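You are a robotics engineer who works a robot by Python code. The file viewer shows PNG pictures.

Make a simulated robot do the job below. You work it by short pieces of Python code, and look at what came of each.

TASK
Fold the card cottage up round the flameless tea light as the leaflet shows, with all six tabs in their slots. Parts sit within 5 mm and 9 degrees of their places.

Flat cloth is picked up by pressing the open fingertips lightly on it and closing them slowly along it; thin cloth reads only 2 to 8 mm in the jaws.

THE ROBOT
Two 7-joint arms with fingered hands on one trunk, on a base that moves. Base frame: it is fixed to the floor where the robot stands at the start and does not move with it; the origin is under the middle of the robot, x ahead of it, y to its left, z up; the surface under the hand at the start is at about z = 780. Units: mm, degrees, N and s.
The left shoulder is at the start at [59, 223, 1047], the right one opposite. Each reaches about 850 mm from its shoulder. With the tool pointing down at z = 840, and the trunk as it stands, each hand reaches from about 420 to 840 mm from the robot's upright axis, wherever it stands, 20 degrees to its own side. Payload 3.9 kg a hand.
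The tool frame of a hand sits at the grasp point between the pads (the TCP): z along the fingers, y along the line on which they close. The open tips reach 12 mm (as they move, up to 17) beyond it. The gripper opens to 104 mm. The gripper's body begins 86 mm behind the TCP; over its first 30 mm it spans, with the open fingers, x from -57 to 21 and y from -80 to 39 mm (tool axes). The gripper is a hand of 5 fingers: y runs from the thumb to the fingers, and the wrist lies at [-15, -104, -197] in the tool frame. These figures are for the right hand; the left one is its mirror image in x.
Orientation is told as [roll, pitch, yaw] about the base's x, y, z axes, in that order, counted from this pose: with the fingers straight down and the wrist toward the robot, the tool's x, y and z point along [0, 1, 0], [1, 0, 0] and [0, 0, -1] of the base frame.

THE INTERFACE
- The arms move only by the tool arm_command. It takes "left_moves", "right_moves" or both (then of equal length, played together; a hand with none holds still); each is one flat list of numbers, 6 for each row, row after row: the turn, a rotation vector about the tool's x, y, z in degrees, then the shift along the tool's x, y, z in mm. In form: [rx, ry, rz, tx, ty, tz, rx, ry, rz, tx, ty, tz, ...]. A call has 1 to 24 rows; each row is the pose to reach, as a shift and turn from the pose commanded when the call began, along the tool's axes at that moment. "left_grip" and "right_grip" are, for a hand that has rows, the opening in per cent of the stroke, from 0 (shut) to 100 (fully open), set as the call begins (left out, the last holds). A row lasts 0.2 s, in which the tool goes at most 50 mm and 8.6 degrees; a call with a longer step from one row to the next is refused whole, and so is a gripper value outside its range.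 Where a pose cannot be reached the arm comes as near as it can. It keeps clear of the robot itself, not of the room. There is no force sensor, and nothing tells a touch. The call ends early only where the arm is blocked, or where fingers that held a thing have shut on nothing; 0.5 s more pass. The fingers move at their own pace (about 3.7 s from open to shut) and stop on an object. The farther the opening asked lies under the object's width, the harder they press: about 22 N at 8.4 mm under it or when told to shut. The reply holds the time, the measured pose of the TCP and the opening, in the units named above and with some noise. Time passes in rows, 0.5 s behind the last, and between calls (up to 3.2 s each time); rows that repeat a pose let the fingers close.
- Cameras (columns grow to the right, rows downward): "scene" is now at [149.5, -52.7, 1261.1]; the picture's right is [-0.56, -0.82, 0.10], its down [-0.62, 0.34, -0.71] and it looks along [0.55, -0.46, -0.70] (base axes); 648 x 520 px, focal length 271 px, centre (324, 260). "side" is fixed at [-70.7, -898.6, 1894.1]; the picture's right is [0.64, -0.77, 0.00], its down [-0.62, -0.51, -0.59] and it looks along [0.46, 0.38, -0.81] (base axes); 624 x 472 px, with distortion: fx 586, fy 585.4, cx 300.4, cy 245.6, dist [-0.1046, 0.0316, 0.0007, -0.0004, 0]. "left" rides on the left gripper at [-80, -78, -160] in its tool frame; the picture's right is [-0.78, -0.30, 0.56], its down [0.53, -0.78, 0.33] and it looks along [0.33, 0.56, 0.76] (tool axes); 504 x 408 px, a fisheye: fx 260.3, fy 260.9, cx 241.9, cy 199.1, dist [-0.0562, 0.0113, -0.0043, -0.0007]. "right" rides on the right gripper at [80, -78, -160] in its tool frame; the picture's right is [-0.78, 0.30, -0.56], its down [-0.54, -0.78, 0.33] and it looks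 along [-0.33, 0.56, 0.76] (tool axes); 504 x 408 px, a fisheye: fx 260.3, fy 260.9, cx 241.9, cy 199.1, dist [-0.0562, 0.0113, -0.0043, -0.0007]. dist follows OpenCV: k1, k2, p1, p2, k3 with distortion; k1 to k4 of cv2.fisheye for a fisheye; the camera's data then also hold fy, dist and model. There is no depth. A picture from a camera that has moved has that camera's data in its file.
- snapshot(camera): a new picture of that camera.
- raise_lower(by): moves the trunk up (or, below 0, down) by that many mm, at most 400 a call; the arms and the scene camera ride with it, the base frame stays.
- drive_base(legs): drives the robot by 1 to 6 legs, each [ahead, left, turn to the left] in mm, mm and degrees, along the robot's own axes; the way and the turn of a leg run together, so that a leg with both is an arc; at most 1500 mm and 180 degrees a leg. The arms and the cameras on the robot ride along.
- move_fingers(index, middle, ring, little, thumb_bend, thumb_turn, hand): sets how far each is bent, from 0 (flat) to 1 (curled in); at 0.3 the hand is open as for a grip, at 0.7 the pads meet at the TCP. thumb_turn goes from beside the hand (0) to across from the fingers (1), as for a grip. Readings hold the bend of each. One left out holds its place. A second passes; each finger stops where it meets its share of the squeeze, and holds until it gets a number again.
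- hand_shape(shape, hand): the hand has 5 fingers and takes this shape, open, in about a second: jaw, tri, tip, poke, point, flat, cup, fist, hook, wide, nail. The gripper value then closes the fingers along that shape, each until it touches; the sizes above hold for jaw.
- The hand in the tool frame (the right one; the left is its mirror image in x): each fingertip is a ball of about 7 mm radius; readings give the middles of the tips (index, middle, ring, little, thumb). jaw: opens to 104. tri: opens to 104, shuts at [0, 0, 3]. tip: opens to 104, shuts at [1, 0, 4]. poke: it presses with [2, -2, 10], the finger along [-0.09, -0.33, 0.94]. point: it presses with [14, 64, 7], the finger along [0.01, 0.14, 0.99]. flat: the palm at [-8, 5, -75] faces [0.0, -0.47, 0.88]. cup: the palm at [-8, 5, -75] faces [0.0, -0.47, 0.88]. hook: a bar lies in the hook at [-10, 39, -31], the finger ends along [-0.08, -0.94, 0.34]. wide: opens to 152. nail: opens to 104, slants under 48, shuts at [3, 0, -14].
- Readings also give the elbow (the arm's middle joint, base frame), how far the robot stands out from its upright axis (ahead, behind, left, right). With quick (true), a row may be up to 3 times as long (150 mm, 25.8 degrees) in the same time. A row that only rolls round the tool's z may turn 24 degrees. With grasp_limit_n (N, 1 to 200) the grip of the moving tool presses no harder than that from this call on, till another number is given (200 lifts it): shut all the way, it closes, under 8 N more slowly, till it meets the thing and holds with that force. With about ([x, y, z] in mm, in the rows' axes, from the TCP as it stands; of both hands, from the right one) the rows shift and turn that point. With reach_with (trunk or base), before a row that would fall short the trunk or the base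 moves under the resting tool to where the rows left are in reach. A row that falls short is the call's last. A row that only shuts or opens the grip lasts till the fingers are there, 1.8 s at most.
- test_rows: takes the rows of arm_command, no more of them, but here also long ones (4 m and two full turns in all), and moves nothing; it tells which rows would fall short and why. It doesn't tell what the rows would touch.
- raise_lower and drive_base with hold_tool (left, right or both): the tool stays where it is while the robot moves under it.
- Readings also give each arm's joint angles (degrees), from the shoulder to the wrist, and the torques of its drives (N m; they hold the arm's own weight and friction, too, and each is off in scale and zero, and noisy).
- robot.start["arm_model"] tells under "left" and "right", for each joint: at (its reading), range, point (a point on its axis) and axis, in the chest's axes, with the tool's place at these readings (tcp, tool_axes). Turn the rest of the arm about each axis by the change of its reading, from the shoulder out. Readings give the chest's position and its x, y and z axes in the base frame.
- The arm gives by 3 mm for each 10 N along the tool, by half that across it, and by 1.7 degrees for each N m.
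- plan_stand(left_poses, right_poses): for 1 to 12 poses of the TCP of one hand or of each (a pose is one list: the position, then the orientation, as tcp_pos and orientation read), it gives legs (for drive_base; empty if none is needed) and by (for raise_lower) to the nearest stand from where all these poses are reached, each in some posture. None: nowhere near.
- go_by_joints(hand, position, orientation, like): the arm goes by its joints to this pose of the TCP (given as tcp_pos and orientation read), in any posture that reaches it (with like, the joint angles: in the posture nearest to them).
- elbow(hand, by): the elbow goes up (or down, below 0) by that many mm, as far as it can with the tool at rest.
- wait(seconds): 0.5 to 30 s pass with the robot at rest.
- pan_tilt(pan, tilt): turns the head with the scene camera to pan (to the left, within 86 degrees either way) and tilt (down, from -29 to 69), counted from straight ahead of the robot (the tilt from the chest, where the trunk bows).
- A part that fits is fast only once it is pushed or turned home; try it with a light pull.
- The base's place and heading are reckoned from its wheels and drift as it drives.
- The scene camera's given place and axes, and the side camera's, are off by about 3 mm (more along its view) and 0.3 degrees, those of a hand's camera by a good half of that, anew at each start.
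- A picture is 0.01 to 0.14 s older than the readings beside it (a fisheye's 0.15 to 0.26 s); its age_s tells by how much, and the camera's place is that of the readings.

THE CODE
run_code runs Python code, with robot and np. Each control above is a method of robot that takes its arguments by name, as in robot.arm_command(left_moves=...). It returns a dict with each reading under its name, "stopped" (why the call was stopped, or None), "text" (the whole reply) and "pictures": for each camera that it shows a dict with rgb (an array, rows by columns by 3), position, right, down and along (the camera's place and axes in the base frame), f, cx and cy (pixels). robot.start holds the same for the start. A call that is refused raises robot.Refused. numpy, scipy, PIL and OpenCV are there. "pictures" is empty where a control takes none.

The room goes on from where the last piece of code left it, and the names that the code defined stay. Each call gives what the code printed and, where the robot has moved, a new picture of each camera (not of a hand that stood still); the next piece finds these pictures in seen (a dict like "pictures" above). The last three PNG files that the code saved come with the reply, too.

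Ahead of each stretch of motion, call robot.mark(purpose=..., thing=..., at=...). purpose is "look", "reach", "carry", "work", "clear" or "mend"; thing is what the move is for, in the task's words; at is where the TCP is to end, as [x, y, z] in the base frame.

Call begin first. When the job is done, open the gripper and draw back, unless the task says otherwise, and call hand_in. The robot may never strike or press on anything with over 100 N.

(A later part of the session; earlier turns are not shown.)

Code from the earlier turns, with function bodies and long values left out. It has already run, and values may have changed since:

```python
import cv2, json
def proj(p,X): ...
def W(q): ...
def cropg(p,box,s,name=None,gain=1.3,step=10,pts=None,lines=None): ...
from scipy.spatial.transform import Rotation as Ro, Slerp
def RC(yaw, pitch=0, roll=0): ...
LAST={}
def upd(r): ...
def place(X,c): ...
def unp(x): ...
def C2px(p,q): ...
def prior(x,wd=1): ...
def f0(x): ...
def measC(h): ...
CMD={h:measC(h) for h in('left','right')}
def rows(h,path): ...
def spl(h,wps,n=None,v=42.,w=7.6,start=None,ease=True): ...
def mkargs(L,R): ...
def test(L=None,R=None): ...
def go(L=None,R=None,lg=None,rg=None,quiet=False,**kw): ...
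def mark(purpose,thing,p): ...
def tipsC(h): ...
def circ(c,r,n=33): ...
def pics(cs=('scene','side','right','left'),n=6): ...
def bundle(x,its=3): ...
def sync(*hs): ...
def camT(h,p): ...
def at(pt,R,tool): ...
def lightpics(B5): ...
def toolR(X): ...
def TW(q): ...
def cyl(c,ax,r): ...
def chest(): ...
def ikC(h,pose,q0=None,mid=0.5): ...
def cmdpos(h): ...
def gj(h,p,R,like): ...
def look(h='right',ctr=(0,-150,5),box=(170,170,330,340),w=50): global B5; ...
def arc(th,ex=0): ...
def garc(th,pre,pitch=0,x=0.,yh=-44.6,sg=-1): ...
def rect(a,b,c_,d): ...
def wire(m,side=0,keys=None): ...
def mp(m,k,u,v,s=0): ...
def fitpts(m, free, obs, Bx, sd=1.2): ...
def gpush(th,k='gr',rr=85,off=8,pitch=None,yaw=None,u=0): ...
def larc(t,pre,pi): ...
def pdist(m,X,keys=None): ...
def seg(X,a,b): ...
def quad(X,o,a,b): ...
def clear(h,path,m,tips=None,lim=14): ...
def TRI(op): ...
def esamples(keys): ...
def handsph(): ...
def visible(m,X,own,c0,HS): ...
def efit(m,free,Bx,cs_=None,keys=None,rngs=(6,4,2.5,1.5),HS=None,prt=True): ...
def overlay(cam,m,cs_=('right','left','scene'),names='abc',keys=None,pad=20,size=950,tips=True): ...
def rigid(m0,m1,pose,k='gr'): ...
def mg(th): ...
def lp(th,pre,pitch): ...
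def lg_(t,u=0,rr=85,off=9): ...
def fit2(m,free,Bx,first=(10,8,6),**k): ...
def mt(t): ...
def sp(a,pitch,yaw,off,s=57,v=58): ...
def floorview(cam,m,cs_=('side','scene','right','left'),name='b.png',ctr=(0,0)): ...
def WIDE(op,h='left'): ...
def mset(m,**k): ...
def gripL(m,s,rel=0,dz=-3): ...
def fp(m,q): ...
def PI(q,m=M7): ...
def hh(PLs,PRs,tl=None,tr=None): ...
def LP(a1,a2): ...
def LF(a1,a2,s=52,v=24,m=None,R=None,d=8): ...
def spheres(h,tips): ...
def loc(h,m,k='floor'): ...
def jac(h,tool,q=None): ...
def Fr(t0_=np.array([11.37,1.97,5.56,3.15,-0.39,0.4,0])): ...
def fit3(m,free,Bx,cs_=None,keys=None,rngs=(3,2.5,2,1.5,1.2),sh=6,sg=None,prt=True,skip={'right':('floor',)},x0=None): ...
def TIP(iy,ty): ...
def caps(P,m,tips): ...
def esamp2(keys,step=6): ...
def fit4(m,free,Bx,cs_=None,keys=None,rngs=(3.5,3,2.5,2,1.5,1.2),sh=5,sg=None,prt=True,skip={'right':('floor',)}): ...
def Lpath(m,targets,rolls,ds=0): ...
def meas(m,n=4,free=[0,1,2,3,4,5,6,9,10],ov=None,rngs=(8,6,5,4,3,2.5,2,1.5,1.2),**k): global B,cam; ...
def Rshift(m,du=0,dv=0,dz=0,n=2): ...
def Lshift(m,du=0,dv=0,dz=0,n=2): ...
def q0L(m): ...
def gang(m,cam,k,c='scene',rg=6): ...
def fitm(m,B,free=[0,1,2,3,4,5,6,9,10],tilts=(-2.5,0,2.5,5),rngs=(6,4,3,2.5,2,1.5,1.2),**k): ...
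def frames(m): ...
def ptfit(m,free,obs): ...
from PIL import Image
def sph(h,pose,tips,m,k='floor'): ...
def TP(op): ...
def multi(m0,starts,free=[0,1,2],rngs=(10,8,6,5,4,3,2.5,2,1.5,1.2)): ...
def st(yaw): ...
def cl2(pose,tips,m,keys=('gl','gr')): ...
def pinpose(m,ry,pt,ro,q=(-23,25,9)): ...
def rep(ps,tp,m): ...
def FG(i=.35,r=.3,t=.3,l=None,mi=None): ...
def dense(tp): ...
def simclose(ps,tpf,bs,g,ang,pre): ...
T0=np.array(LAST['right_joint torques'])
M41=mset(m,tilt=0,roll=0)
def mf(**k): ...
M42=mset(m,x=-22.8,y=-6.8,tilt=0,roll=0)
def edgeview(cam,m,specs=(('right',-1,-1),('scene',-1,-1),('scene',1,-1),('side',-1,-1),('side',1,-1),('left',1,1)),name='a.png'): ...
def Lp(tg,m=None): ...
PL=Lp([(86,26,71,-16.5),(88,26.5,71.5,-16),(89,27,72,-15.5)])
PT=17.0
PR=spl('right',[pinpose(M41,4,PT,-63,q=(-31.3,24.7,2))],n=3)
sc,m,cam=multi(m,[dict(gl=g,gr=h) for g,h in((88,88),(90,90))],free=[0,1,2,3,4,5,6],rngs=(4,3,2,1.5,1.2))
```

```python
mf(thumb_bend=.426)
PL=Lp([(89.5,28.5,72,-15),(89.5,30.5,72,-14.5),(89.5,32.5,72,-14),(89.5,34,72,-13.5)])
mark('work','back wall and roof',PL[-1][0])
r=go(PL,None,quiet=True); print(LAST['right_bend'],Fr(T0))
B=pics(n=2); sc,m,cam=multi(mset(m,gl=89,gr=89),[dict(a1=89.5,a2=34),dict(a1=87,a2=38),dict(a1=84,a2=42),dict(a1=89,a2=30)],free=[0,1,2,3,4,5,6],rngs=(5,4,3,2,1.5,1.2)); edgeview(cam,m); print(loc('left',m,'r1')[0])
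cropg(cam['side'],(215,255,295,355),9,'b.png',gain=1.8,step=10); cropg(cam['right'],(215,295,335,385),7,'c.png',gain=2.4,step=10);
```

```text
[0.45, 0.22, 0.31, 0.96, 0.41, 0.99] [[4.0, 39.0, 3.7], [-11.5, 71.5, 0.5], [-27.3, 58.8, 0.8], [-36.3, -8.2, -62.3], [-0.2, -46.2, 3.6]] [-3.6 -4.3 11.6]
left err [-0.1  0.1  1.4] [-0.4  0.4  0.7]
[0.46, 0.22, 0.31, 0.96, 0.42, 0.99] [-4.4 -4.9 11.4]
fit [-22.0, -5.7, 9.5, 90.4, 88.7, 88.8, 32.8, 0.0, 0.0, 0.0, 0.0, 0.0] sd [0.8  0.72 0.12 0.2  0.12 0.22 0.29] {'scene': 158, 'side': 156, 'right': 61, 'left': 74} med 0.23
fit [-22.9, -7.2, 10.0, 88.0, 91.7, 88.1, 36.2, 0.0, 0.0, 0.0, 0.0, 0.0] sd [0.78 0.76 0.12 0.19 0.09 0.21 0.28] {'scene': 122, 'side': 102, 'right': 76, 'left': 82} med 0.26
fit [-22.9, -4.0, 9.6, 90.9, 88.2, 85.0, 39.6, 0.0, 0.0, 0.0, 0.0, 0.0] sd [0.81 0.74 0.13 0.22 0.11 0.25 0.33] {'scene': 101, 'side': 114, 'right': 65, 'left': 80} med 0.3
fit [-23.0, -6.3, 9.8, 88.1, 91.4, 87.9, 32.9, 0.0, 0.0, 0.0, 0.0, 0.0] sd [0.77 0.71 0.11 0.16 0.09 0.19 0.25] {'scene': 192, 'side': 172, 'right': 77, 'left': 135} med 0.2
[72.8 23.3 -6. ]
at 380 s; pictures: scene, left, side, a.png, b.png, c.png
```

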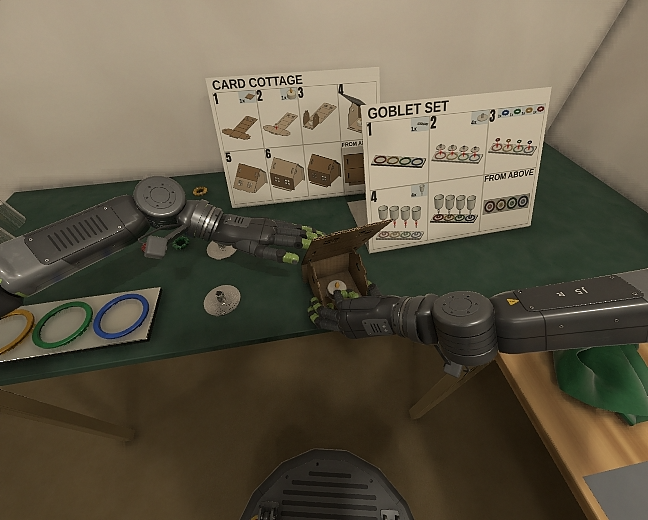

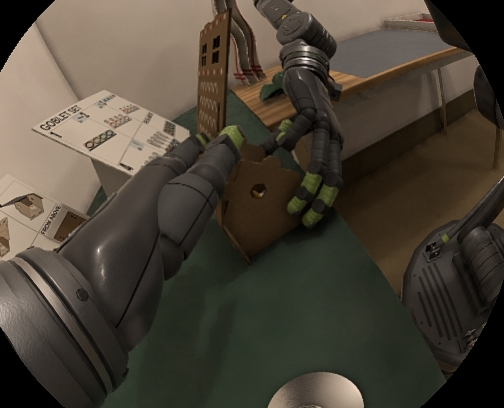

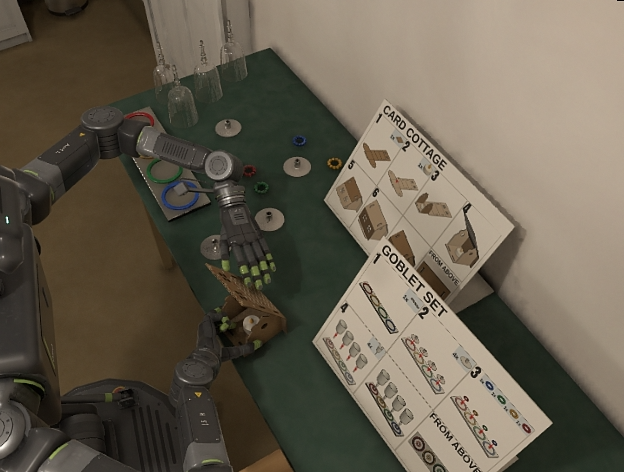

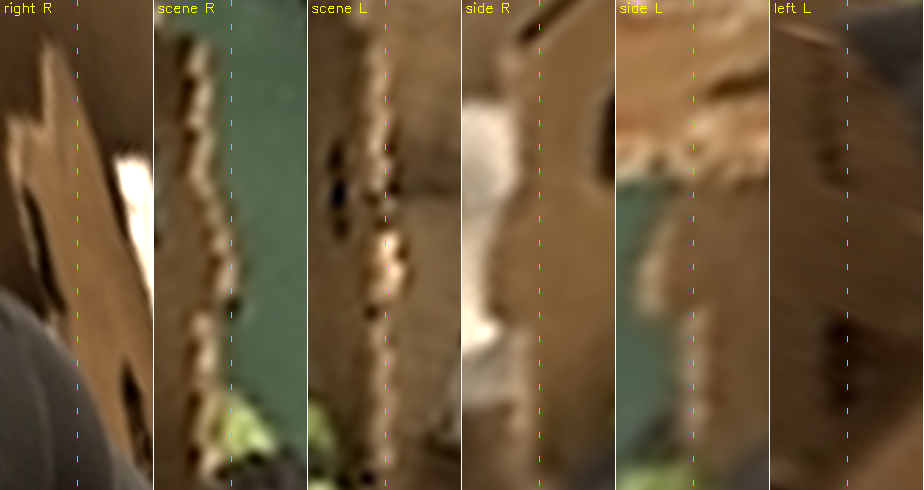

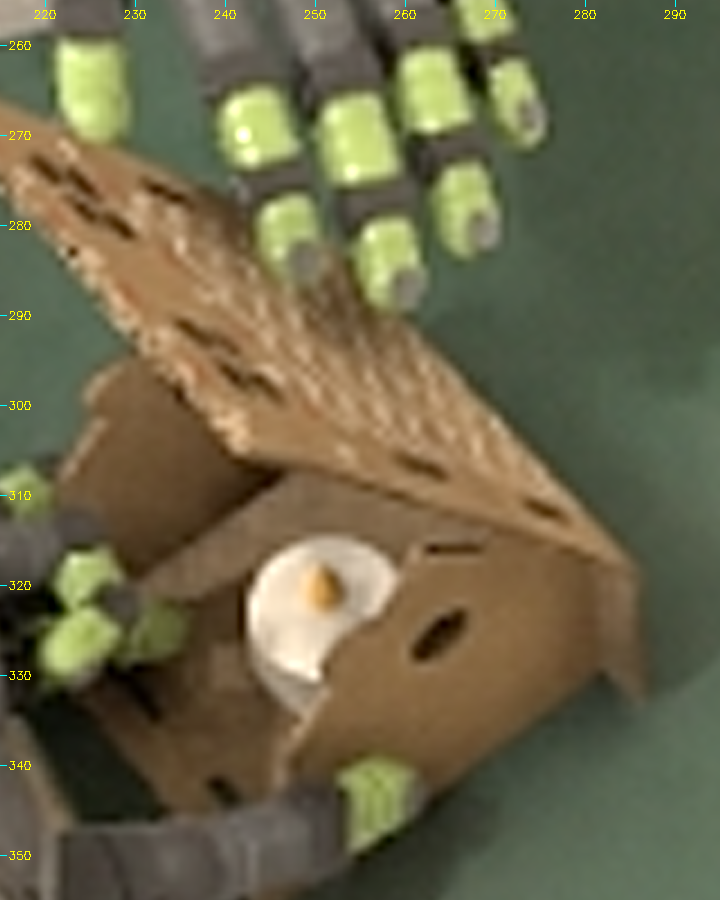

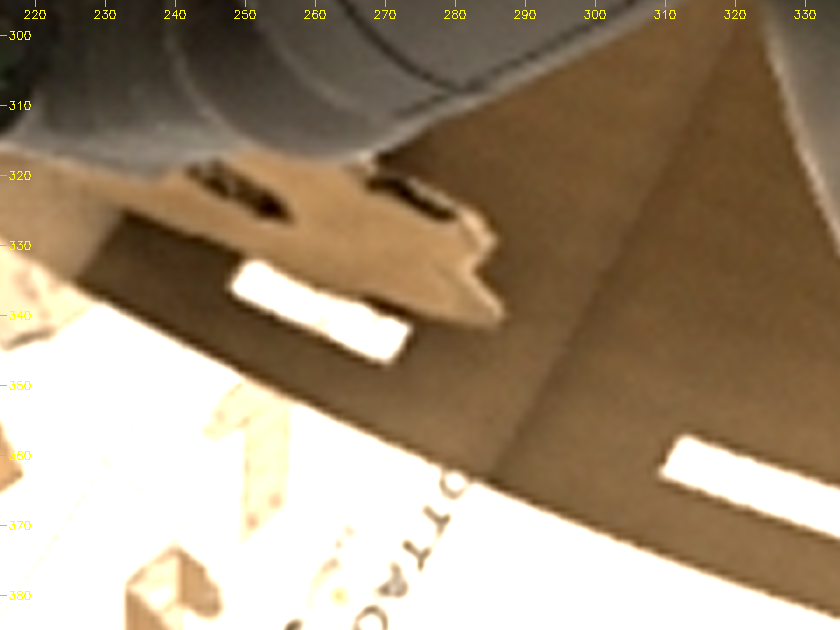

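```python
PL=Lp([(89.3,31,72,-14.3),(89,28,72,-15)])
mark('mend','back wall and roof',PL[-1][0])
r=go(PL,None,quiet=True); mf(thumb_bend=.416)
def look(starts,n=1):
    global B,m,cam
    B=pics(n=n); sc,m,cam=multi(m,starts,free=[0,1,2,3,4,5,6],rngs=(5,4,3,2,1.5,1.2)); edgeview(cam,m)
    cropg(cam['right'],(215,305,315,375),6,'c.png',gain=2.4,step=10)
look([dict(a1=89,a2=28,gl=88.5,gr=90),dict(a1=88,a2=29,gl=88,gr=91.5)])
```

```text
left err [ 0.8 -1.9  0.4] [-0.3 -0.3 -0.1]
[0.46, 0.22, 0.31, 0.96, 0.4, 0.99] [[6.0, 38.3, 4.5], [-11.5, 71.5, 0.5], [-27.7, 57.7, 1.4], [-36.3, -8.2, -62.3], [0.3, -43.1, 4.3]] [-3.7 -2.1 14.1]
fit [-23.6, -7.3, 9.5, 89.7, 91.6, 88.5, 29.9, 0.0, 0.0, 0.0, 0.0, 0.0] sd [0.76 0.7  0.11 0.17 0.13 0.18 0.24] {'scene': 176, 'side': 183, 'right': 72, 'left': 140} med 0.2
fit [-23.6, -7.7, 9.5, 86.5, 91.7, 88.8, 29.5, 0.0, 0.0, 0.0, 0.0, 0.0] sd [0.78 0.71 0.11 0.17 0.13 0.19 0.24] {'scene': 167, 'side': 187, 'right': 64, 'left': 139} med 0.19
at 383 s; pictures: scene, left, side, a.png, c.png
```

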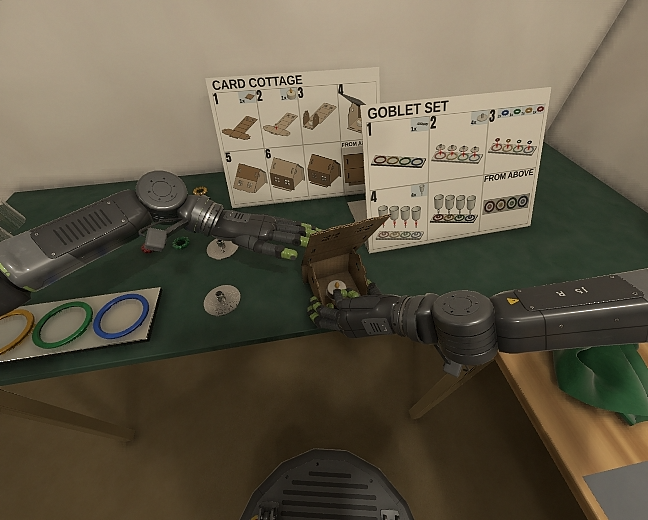

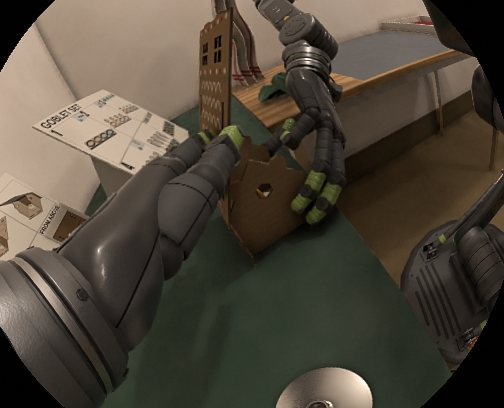

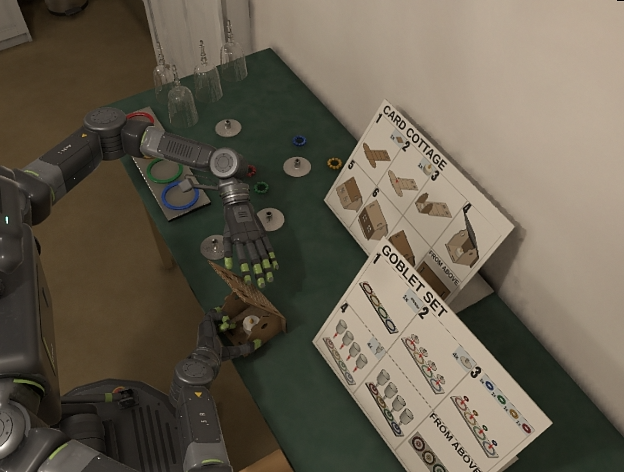

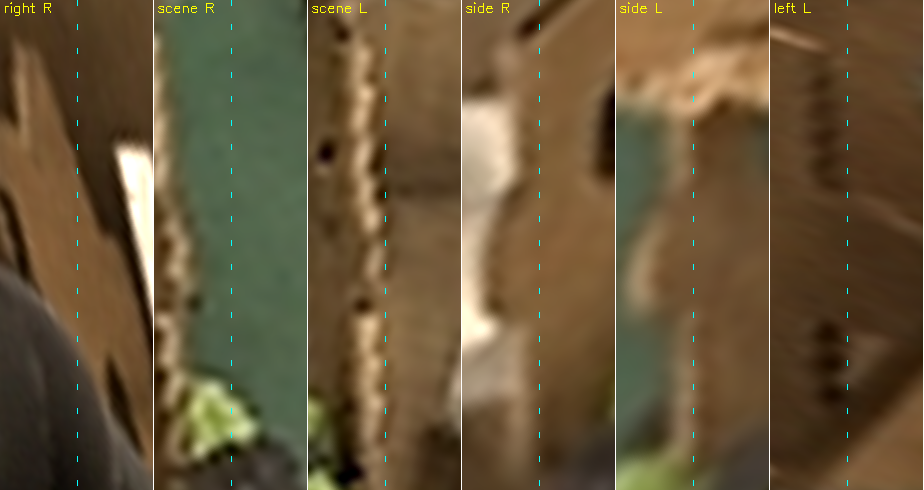

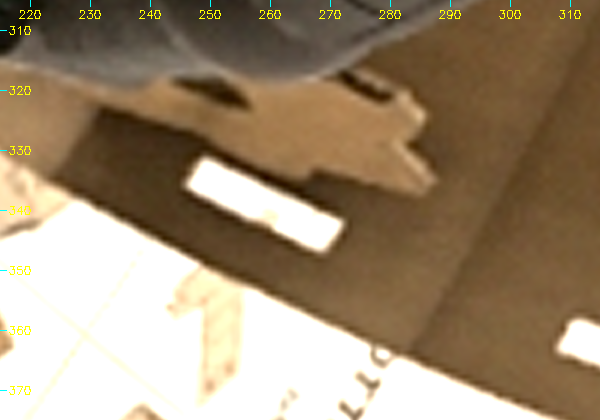

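```python
def strip_(c,p,sd,fr=-1):
    o,u,v,n=frames(m)['floor']; S_,V_=np.meshgrid(np.arange(-6,50,1/5),sd*45+np.arange(14,-14,-1/5),indexing='ij')
    q=proj(cam[c],W(o+(fr*S_*.7071)[...,None]*u+V_[...,None]*v+(102-S_*.7071)[...,None]*n)).astype(np.float32)
    im=np.clip(cv2.remap(p['rgb'].astype(np.float32),q[...,0],q[...,1],cv2.INTER_CUBIC)*1.9,0,255).astype(np.uint8)
    for y in range(0,im.shape[0],24): cv2.line(im,(70,y),(70,y+5),(0,255,255))
    im[:,-1]=255; return im
def watch(k=7,name='a.png'):
    A=[];Bq=[]
    for i in range(k):
        r=robot.snapshot(camera='right'); A.append(strip_('right',r['pictures']['right'],-1)); print(r.get('time'),r.get('right_bend'),(r.get('right_fingertips') or [0]*5)[4],end=' | ')
        r=robot.snapshot(camera='scene'); Bq.append(strip_('scene',r['pictures']['scene'],1))
    Image.fromarray(np.vstack([np.hstack(A),np.hstack(Bq)])).save(name)
watch()
```

```text
None None 0 | None None 0 | None None 0 | None None 0 | None None 0 | None None 0 | None None 0 |
at 383 s; pictures: a.png
```

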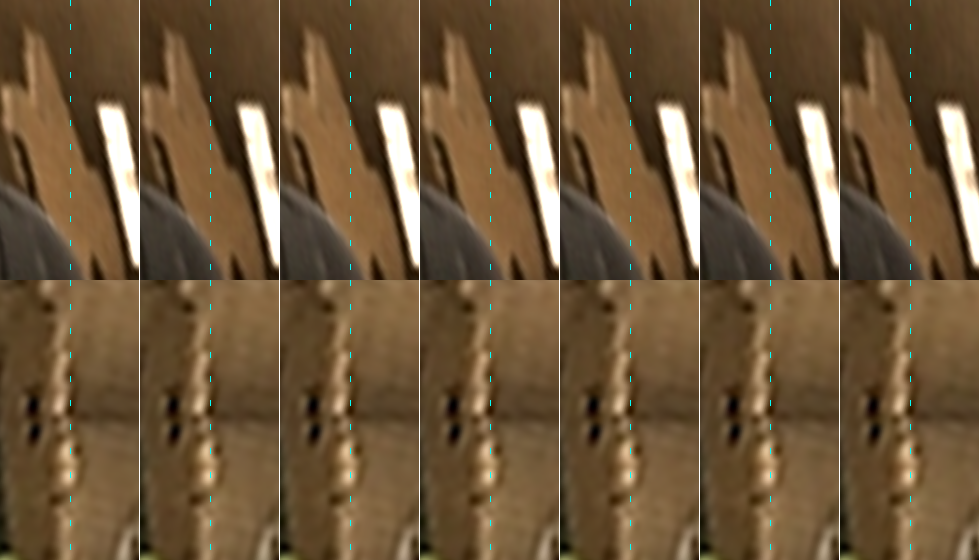

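```python
PT=16.4; mark('mend','gables',CMD['right'][0])
r=go(None,[pinpose(M41,4,PT,-63,q=(-31.3,24.6,2))],quiet=True)
mf(thumb_bend=.398)
def watch(k=4,name='a.png',dt=.5):
    A=[];Bq=[]
    for i in range(k):
        if i: upd(robot.wait(seconds=dt))
        print(LAST['time'],LAST['right_fingertips'][4],end=' | ')
        r=robot.snapshot(camera='right'); A.append(strip_('right',r['pictures']['right'],-1))
        r=robot.snapshot(camera='scene'); Bq.append(strip_('scene',r['pictures']['scene'],1)); A.append(strip_('scene',r['pictures']['scene'],-1)); Bq.append(Bq[-1]*0)
    Image.fromarray(np.vstack([np.hstack(A),np.hstack(Bq)])).save(name)
watch(3)
```

```text
right err [-0.2  3.   4.3] [ 0.7 -0.   0.3]
[0.45, 0.22, 0.3, 0.96, 0.41, 0.99] [[5.5, 40.3, 4.4], [-11.5, 71.5, 0.5], [-26.0, 59.9, 1.2], [-36.3, -8.2, -62.3], [-1.5, -48.7, 3.1]] [-2.5 -4.9 14.5]
384.8 [-1.5, -48.7, 3.1] | 385.3 [-1.5, -48.7, 3.1] | 385.8 [-1.5, -48.7, 3.1] |
at 386 s; pictures: scene, right, side, a.png
```

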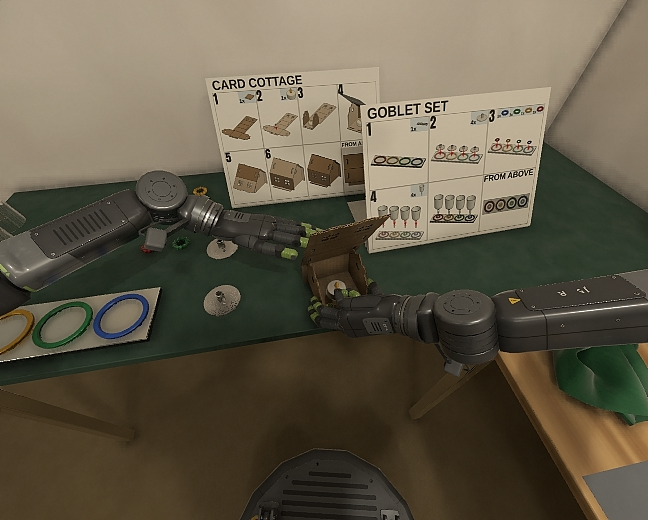

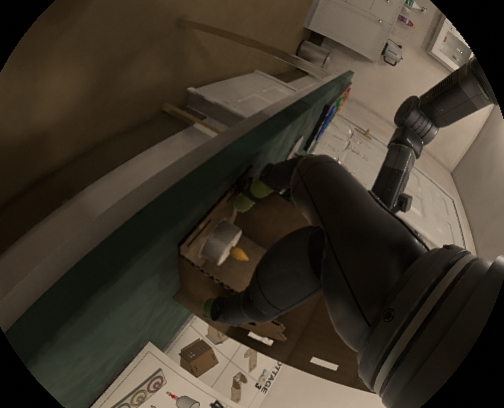

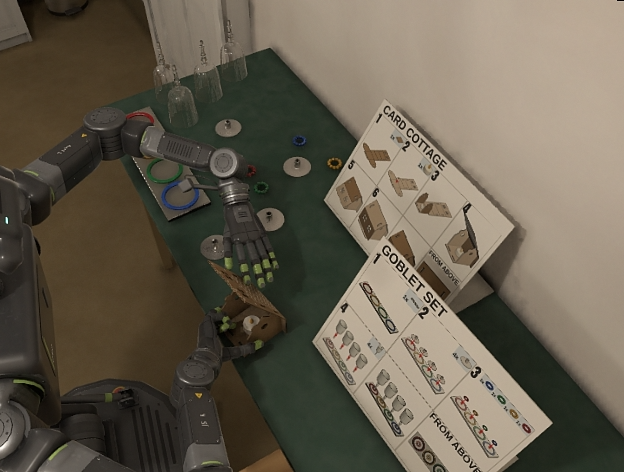

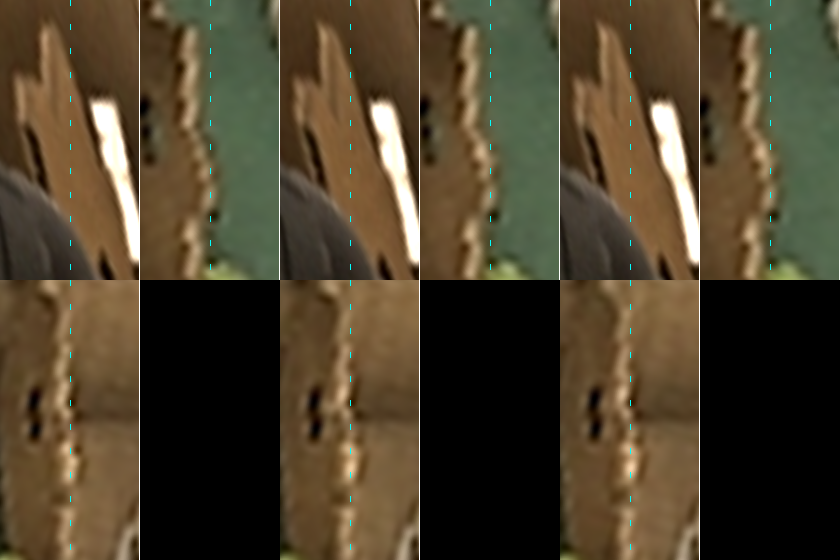

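```python
PT=15.7
r=go(None,[pinpose(M41,4,PT,-63,q=(-31.3,24.5,2))],quiet=True)
mf(thumb_bend=.391); upd(robot.wait(seconds=.5))
look([dict(a1=88.5,a2=29.5,gl=88.5,gr=90),dict(a1=88.5,a2=29.5,gl=90.5,gr=88.5)])
```

```text
right err [0.8 1.4 6.6] [ 0.7 -0.6  0.2]
[0.45, 0.22, 0.31, 0.96, 0.41, 0.99] [[5.5, 40.3, 4.4], [-11.5, 71.5, 0.5], [-27.4, 59.6, 1.0], [-36.3, -8.2, -62.3], [-1.5, -48.7, 3.1]] [-4.2 -7.3 16.3]
fit [-22.8, -6.6, 9.6, 88.5, 91.1, 89.1, 29.3, 0.0, 0.0, 0.0, 0.0, 0.0] sd [0.77 0.7  0.11 0.15 0.09 0.19 0.25] {'scene': 209, 'side': 193, 'right': 68, 'left': 130} med 0.19
fit [-22.8, -6.6, 9.6, 88.5, 91.1, 89.1, 29.3, 0.0, 0.0, 0.0, 0.0, 0.0] sd [0.77 0.7  0.11 0.15 0.09 0.19 0.25] {'scene': 209, 'side': 193, 'right': 69, 'left': 130} med 0.19
at 388 s; pictures: scene, side, a.png, c.png
```

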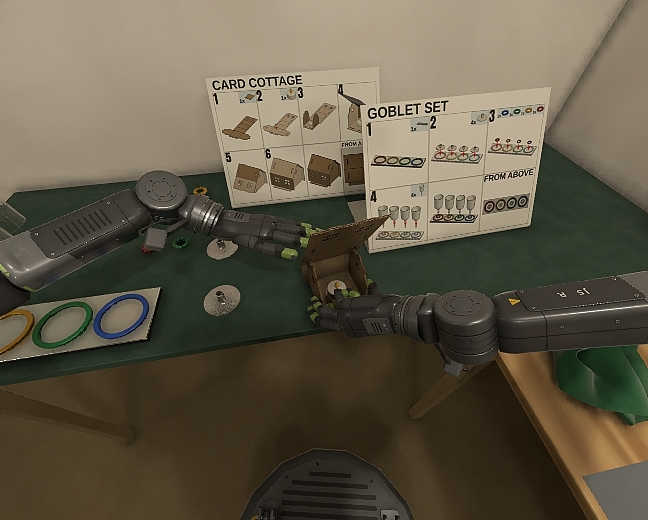

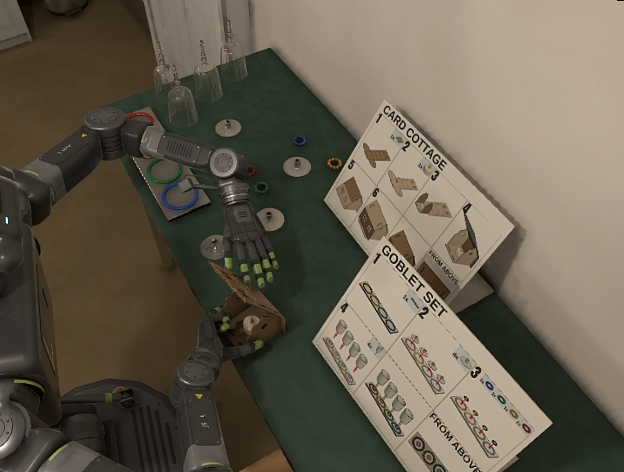

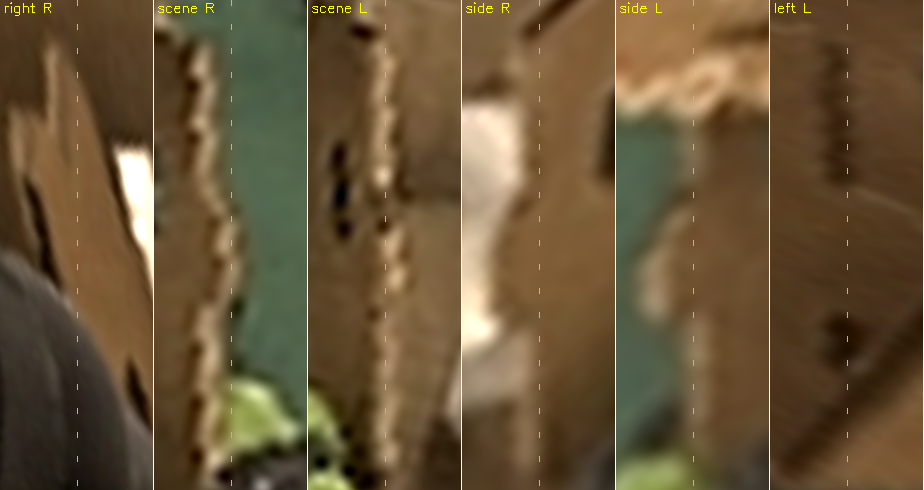

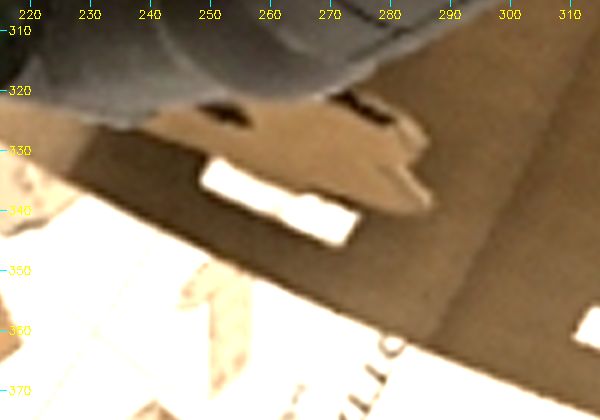

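```python
B=pics(n=3); m,cam=fit4(m,[0,1,2,3,4,5,6],B)
cropg(cam['right'],(180,260,280,340),9,'a.png',gain=2.6,step=10); cropg(cam['scene'],(345,245,395,305),14,'b.png',gain=2,step=10); print(loc('right',m,'gr')[4],loc('left',m,'r1')[0])
```

```text
fit [-22.8, -6.6, 9.6, 88.6, 91.1, 89.0, 29.4, 0.0, 0.0, 0.0, 0.0, 0.0] sd [0.77 0.7  0.11 0.16 0.09 0.19 0.25] {'scene': 206, 'side': 192, 'right': 68, 'left': 129} med 0.19
[-25.   36.8 -12.7] [76.5 25.5 -6. ]
at 388 s; pictures: a.png, b.png
```

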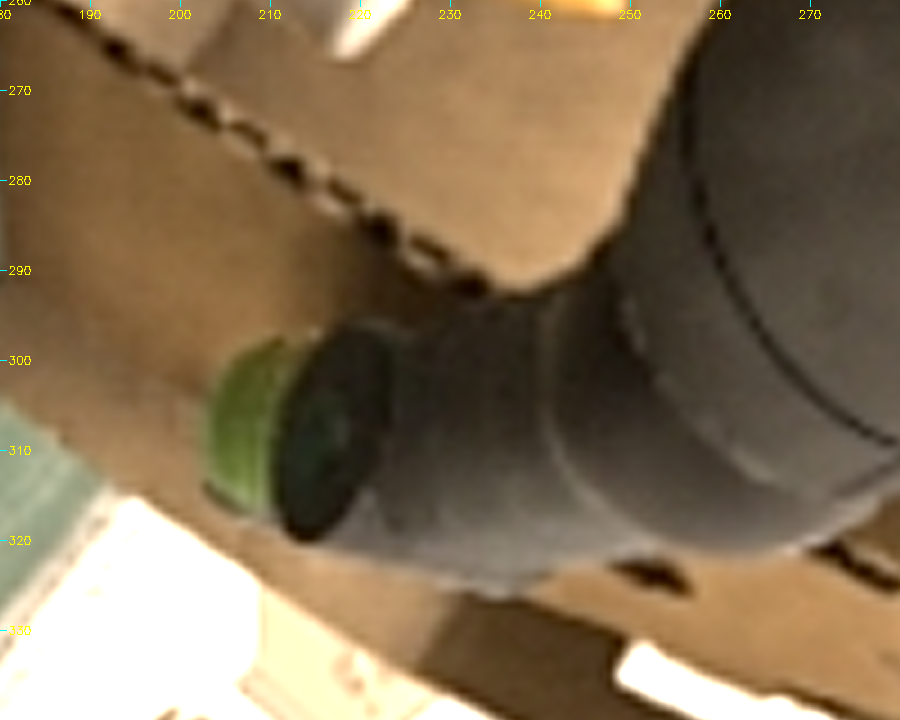

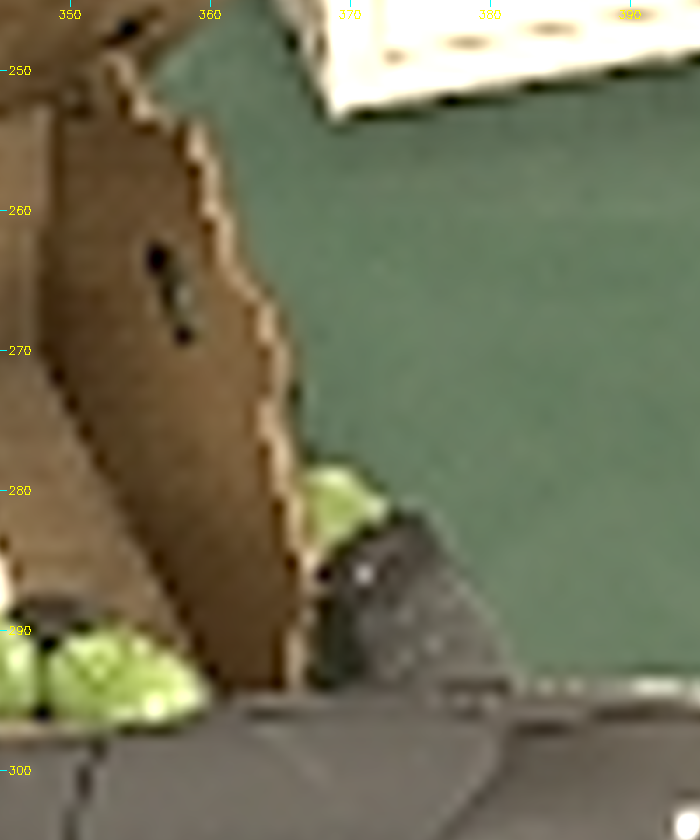

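```python
mf(thumb_bend=.413)
PL=Lp([(88.5,27.3,72,-15),(87.8,26.8,72,-15)])
mark('mend','back wall and roof',PL[-1][0])
r=go(PL,None,quiet=True)
look([dict(a1=88,a2=27.5,gl=88.5,gr=90),dict(a1=87,a2=28.5,gl=90.5,gr=88.5)]); print(loc('left',m,'r1')[0])
```

```text
[0.45, 0.22, 0.31, 0.96, 0.42, 0.99] [[5.7, 39.4, 3.6], [-11.5, 71.5, 0.5], [-27.4, 59.6, 1.0], [-36.3, -8.2, -62.3], [0.2, -46.1, 2.8]] [-3.6 -5.8 15.7]
left err [-1.   0.3  2.4] [-0.3 -0.1 -0. ]
fit [-23.3, -7.4, 9.6, 89.8, 89.3, 88.1, 29.3, 0.0, 0.0, 0.0, 0.0, 0.0] sd [0.77 0.71 0.1  0.15 0.08 0.19 0.25] {'scene': 204, 'side': 187, 'right': 78, 'left': 128} med 0.19
fit [-23.3, -7.4, 9.6, 89.8, 89.3, 88.1, 29.3, 0.0, 0.0, 0.0, 0.0, 0.0] sd [0.77 0.71 0.1  0.14 0.08 0.19 0.25] {'scene': 204, 'side': 187, 'right': 78, 'left': 128} med 0.19
[79.1 28.2 -8. ]
at 390 s; pictures: scene, left, side, a.png, c.png
```

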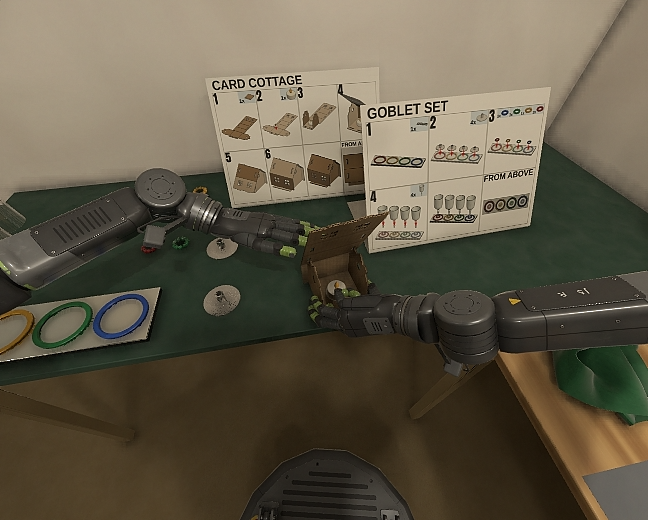

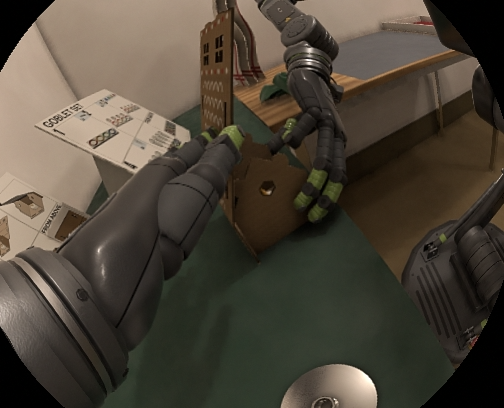

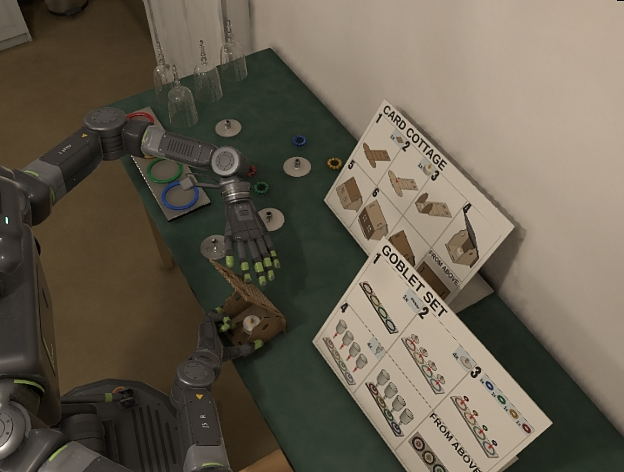

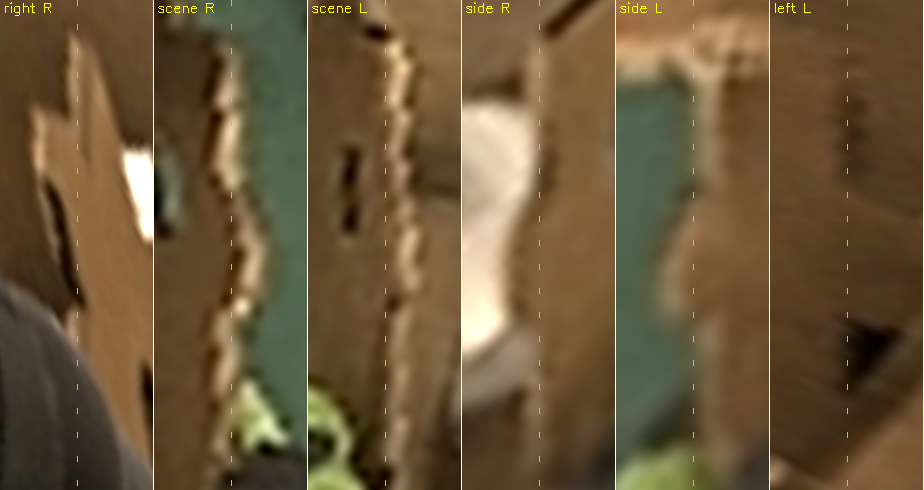

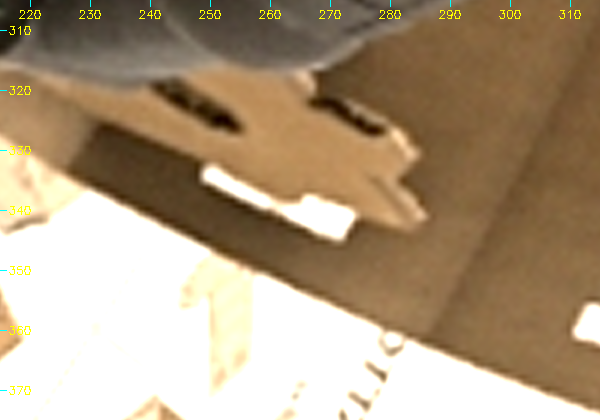

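```python
PL=Lp([(89,28.5,71.5,-15),(89.5,31,71,-14.5),(89.5,34,70.5,-13.5),(89.5,36,70.5,-13)])
mark('work','back wall and roof',PL[-1][0])
r=go(PL,None,quiet=True)
look([dict(a1=89,a2=37),dict(a1=87,a2=36),dict(a1=85,a2=40)]); print(loc('left',m,'r1')[0])
cropg(cam['side'],(215,255,295,355),8,'b.png',gain=1.8,step=10);
```

```text
left err [0.7 0.2 2. ] [-0.6  0.5  0.5]
fit [-23.9, -6.9, 9.7, 87.3, 93.4, 82.7, 45.2, 0.0, 0.0, 0.0, 0.0, 0.0] sd [0.81 0.78 0.12 0.23 0.19 0.25 0.34] {'scene': 78, 'side': 153, 'right': 55, 'left': 131} med 0.25
fit [-23.1, -4.7, 8.1, 90.9, 93.0, 87.6, 35.9, 0.0, 0.0, 0.0, 0.0, 0.0] sd [0.83 0.77 0.13 0.21 0.15 0.24 0.31] {'scene': 125, 'side': 111, 'right': 53, 'left': 75} med 0.25
fit [-24.1, -6.7, 9.7, 88.1, 95.6, 83.0, 44.4, 0.0, 0.0, 0.0, 0.0, 0.0] sd [0.78 0.77 0.12 0.21 0.16 0.24 0.31] {'scene': 117, 'side': 169, 'right': 59, 'left': 134} med 0.28
[81.2 25.2 -8.2]
at 392 s; pictures: scene, left, side, a.png, c.png, b.png
```

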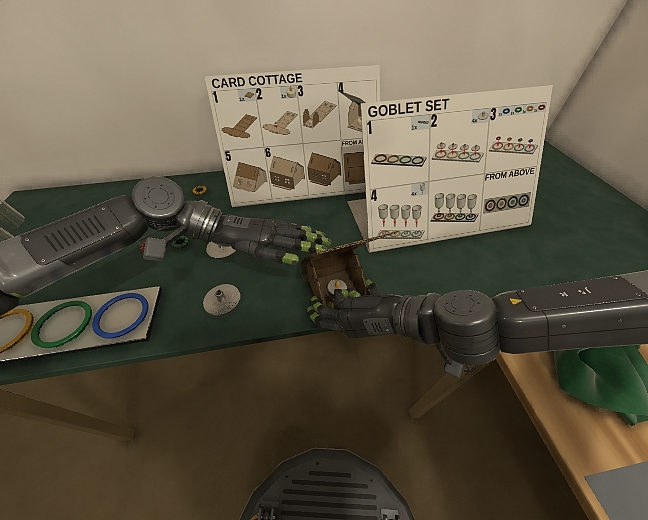

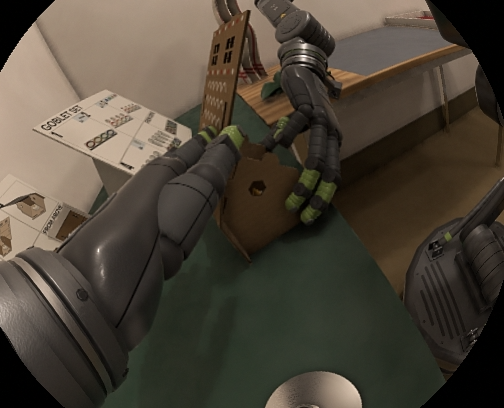

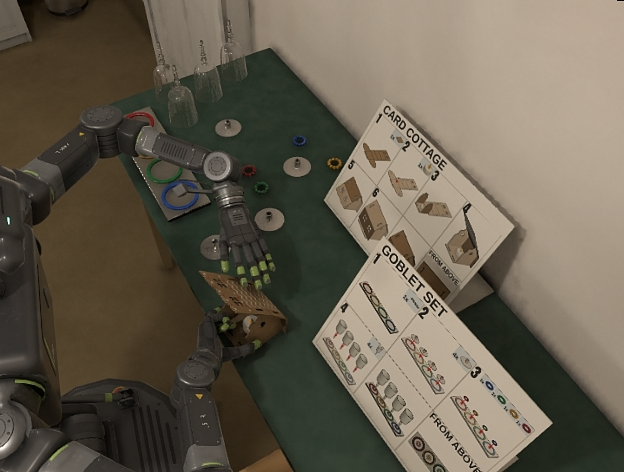

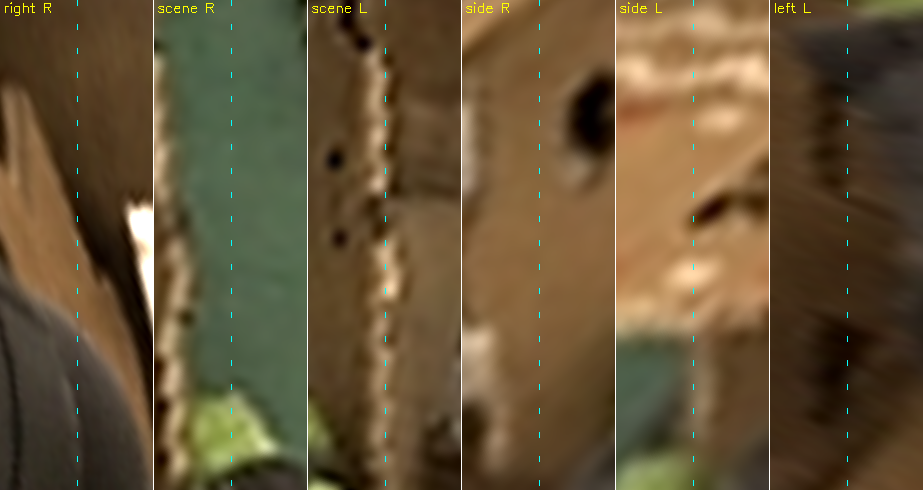

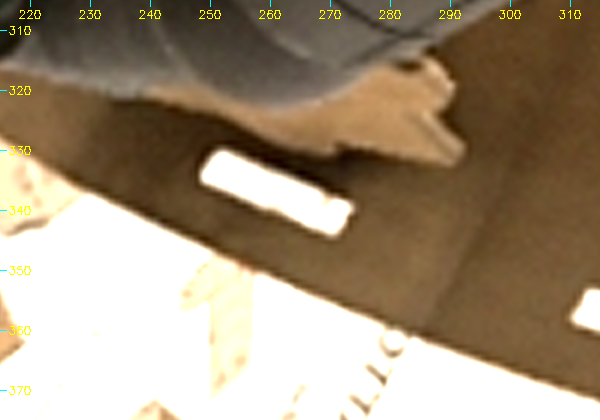

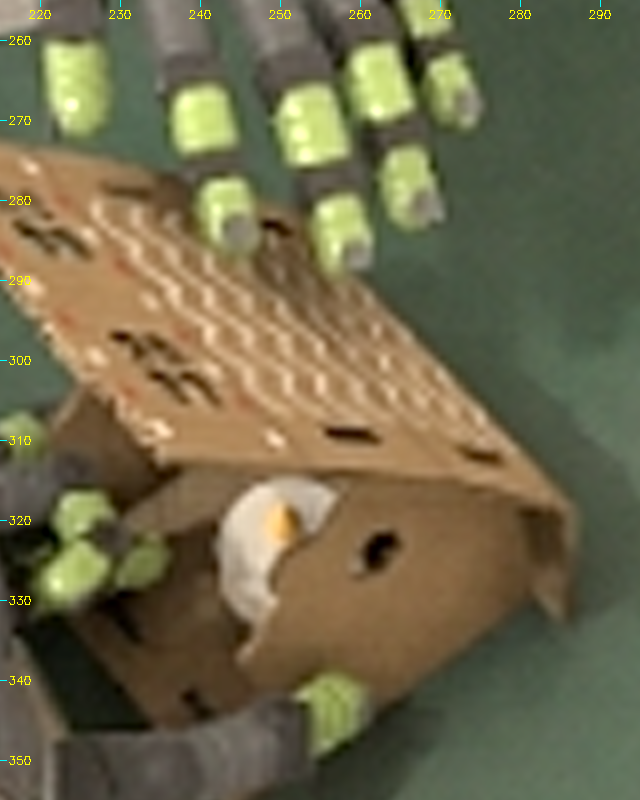

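```python
print(LAST['left_fingertips'],LAST['left_bend']); print(LAST['right_fingertips'],LAST['right_bend']); print(loc('right',m),loc('left',m,'r1'))
for h in('left','right'): mm_=measC(h); print(h,(mm_[0]-CMD[h][0]).round(1),Ro.from_matrix(mm_[1]@CMD[h][1].T).as_rotvec(degrees=True).round(1))
print({k:v for k,v in LAST.items() if 'chest' in k or 'joint a' in k}); print(Fr(T0))
overlay(cam,m,cs_=('right','left'),names='ab',size=800,keys=['floor','gl','gr','back','r1','r2'],pad=10)
```

```text
[[-16.2, 98.5, -28.2], [10.6, 106.7, -17.9], [33.4, 96.9, -24.6], [55.6, 75.8, -35.3], [-41.8, 55.3, -46.1]] [0.0, 0.0, 0.0, 0.0, 0.7, 0.0]
[[5.4, 39.3, 3.8], [-11.5, 71.5, 0.5], [-27.0, 58.1, 1.3], [-36.3, -8.2, -62.3], [1.7, -44.7, 2.5]] [0.46, 0.22, 0.31, 0.96, 0.43, 0.99]
[[-32.6  25.7   8.7]
 [-30.4  61.3  16.4]
 [-22.1  52.4  32.9]
 [-71.1  -5.5  85.6]
 [-26.7 -54.2  34.2]] [[ 81.2  25.2  -8.2]
 [ 59.5   6.8 -17.1]
 [ 42.1  11.2 -35.5]
 [ 22.5  27.3 -55.7]
 [ 91.4  77.3  -3.1]]
left [0.7 0.2 2. ] [-0.6  0.5  0.5]
right [-0.2  2.2  5.4] [ 0.8 -0.2  0.2]
{'left_joint angles': [82.3, 53.6, -78.1, 97.5, 133.4, -54.3, -53.8], 'right_joint angles': [103.4, 44.7, -119.9, 130.9, 6.3, -26.5, -7.0], 'chest position': [-49.6, -191.0, 1052.8], 'chest axes': [[0.8289, -0.532, -0.1732], [0.5401, 0.8416, -0.0006], [0.1461, -0.093, 0.9849]]}
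[-4.6 -4.8 12.7]
at 392 s; pictures: a.png, b.png
```

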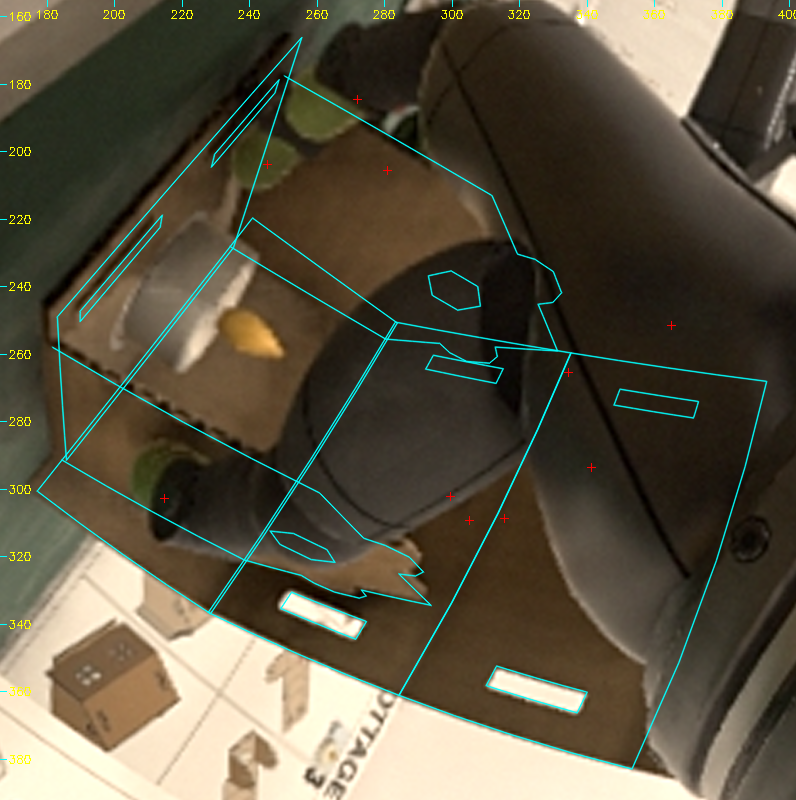

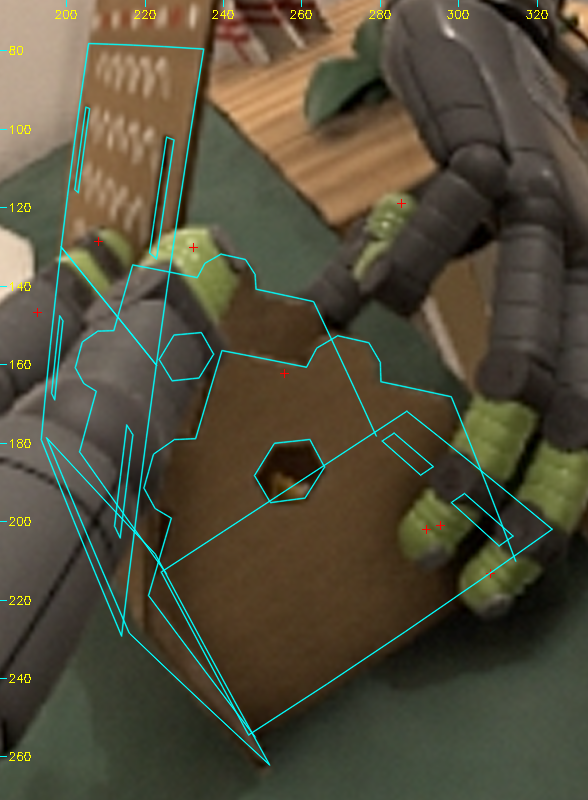

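```python
mark('mend','right gable',CMD['right'][0])
mf(thumb_bend=.372)
PL=Lp([(89,32,72,-14),(88,28,73,-15),(87,26.5,74,-15)])
mark('mend','back wall and roof',PL[-1][0])
r=go(PL,None,quiet=True)
look([dict(a1=87,a2=29,gl=89.5,gr=86),dict(a1=85,a2=32,gl=89.5,gr=88),dict(a1=87,a2=27,gl=89.5,gr=84)]); print(loc('left',m,'r1')[0],LAST['right_fingertips'])
```

```text
[0.45, 0.22, 0.31, 0.96, 0.36, 0.99] [[6.0, 40.6, 3.5], [-11.5, 71.5, 0.5], [-26.8, 58.8, 1.0], [-36.3, -8.2, -62.3], [-0.9, -50.8, 2.5]] [-3.7 -7.2 15.9]
left err [-0.7 -0.8  0. ] [-0.1  0.  -0.2]
fit [-23.8, -6.8, 9.5, 90.1, 84.5, 85.6, 31.5, 0.0, 0.0, 0.0, 0.0, 0.0] sd [0.81 0.71 0.11 0.14 0.09 0.2  0.27] {'scene': 193, 'side': 165, 'right': 71, 'left': 140} med 0.21
fit [-23.7, -6.7, 9.5, 90.1, 84.5, 85.7, 31.4, 0.0, 0.0, 0.0, 0.0, 0.0] sd [0.8  0.71 0.11 0.14 0.09 0.2  0.26] {'scene': 193, 'side': 165, 'right': 71, 'left': 141} med 0.2
fit [-24.3, -6.9, 9.5, 89.9, 84.3, 85.2, 32.0, 0.0, 0.0, 0.0, 0.0, 0.0] sd [0.82 0.72 0.11 0.14 0.09 0.21 0.27] {'scene': 207, 'side': 168, 'right': 69, 'left': 138} med 0.22
[80.8 23.8 -8.8] [[6.0, 40.6, 3.5], [-11.5, 71.5, 0.5], [-26.8, 58.8, 1.0], [-36.3, -8.2, -62.3], [-0.5, -50.7, 1.5]]
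at 394 s; pictures: scene, right, left, side, a.png, c.png
```

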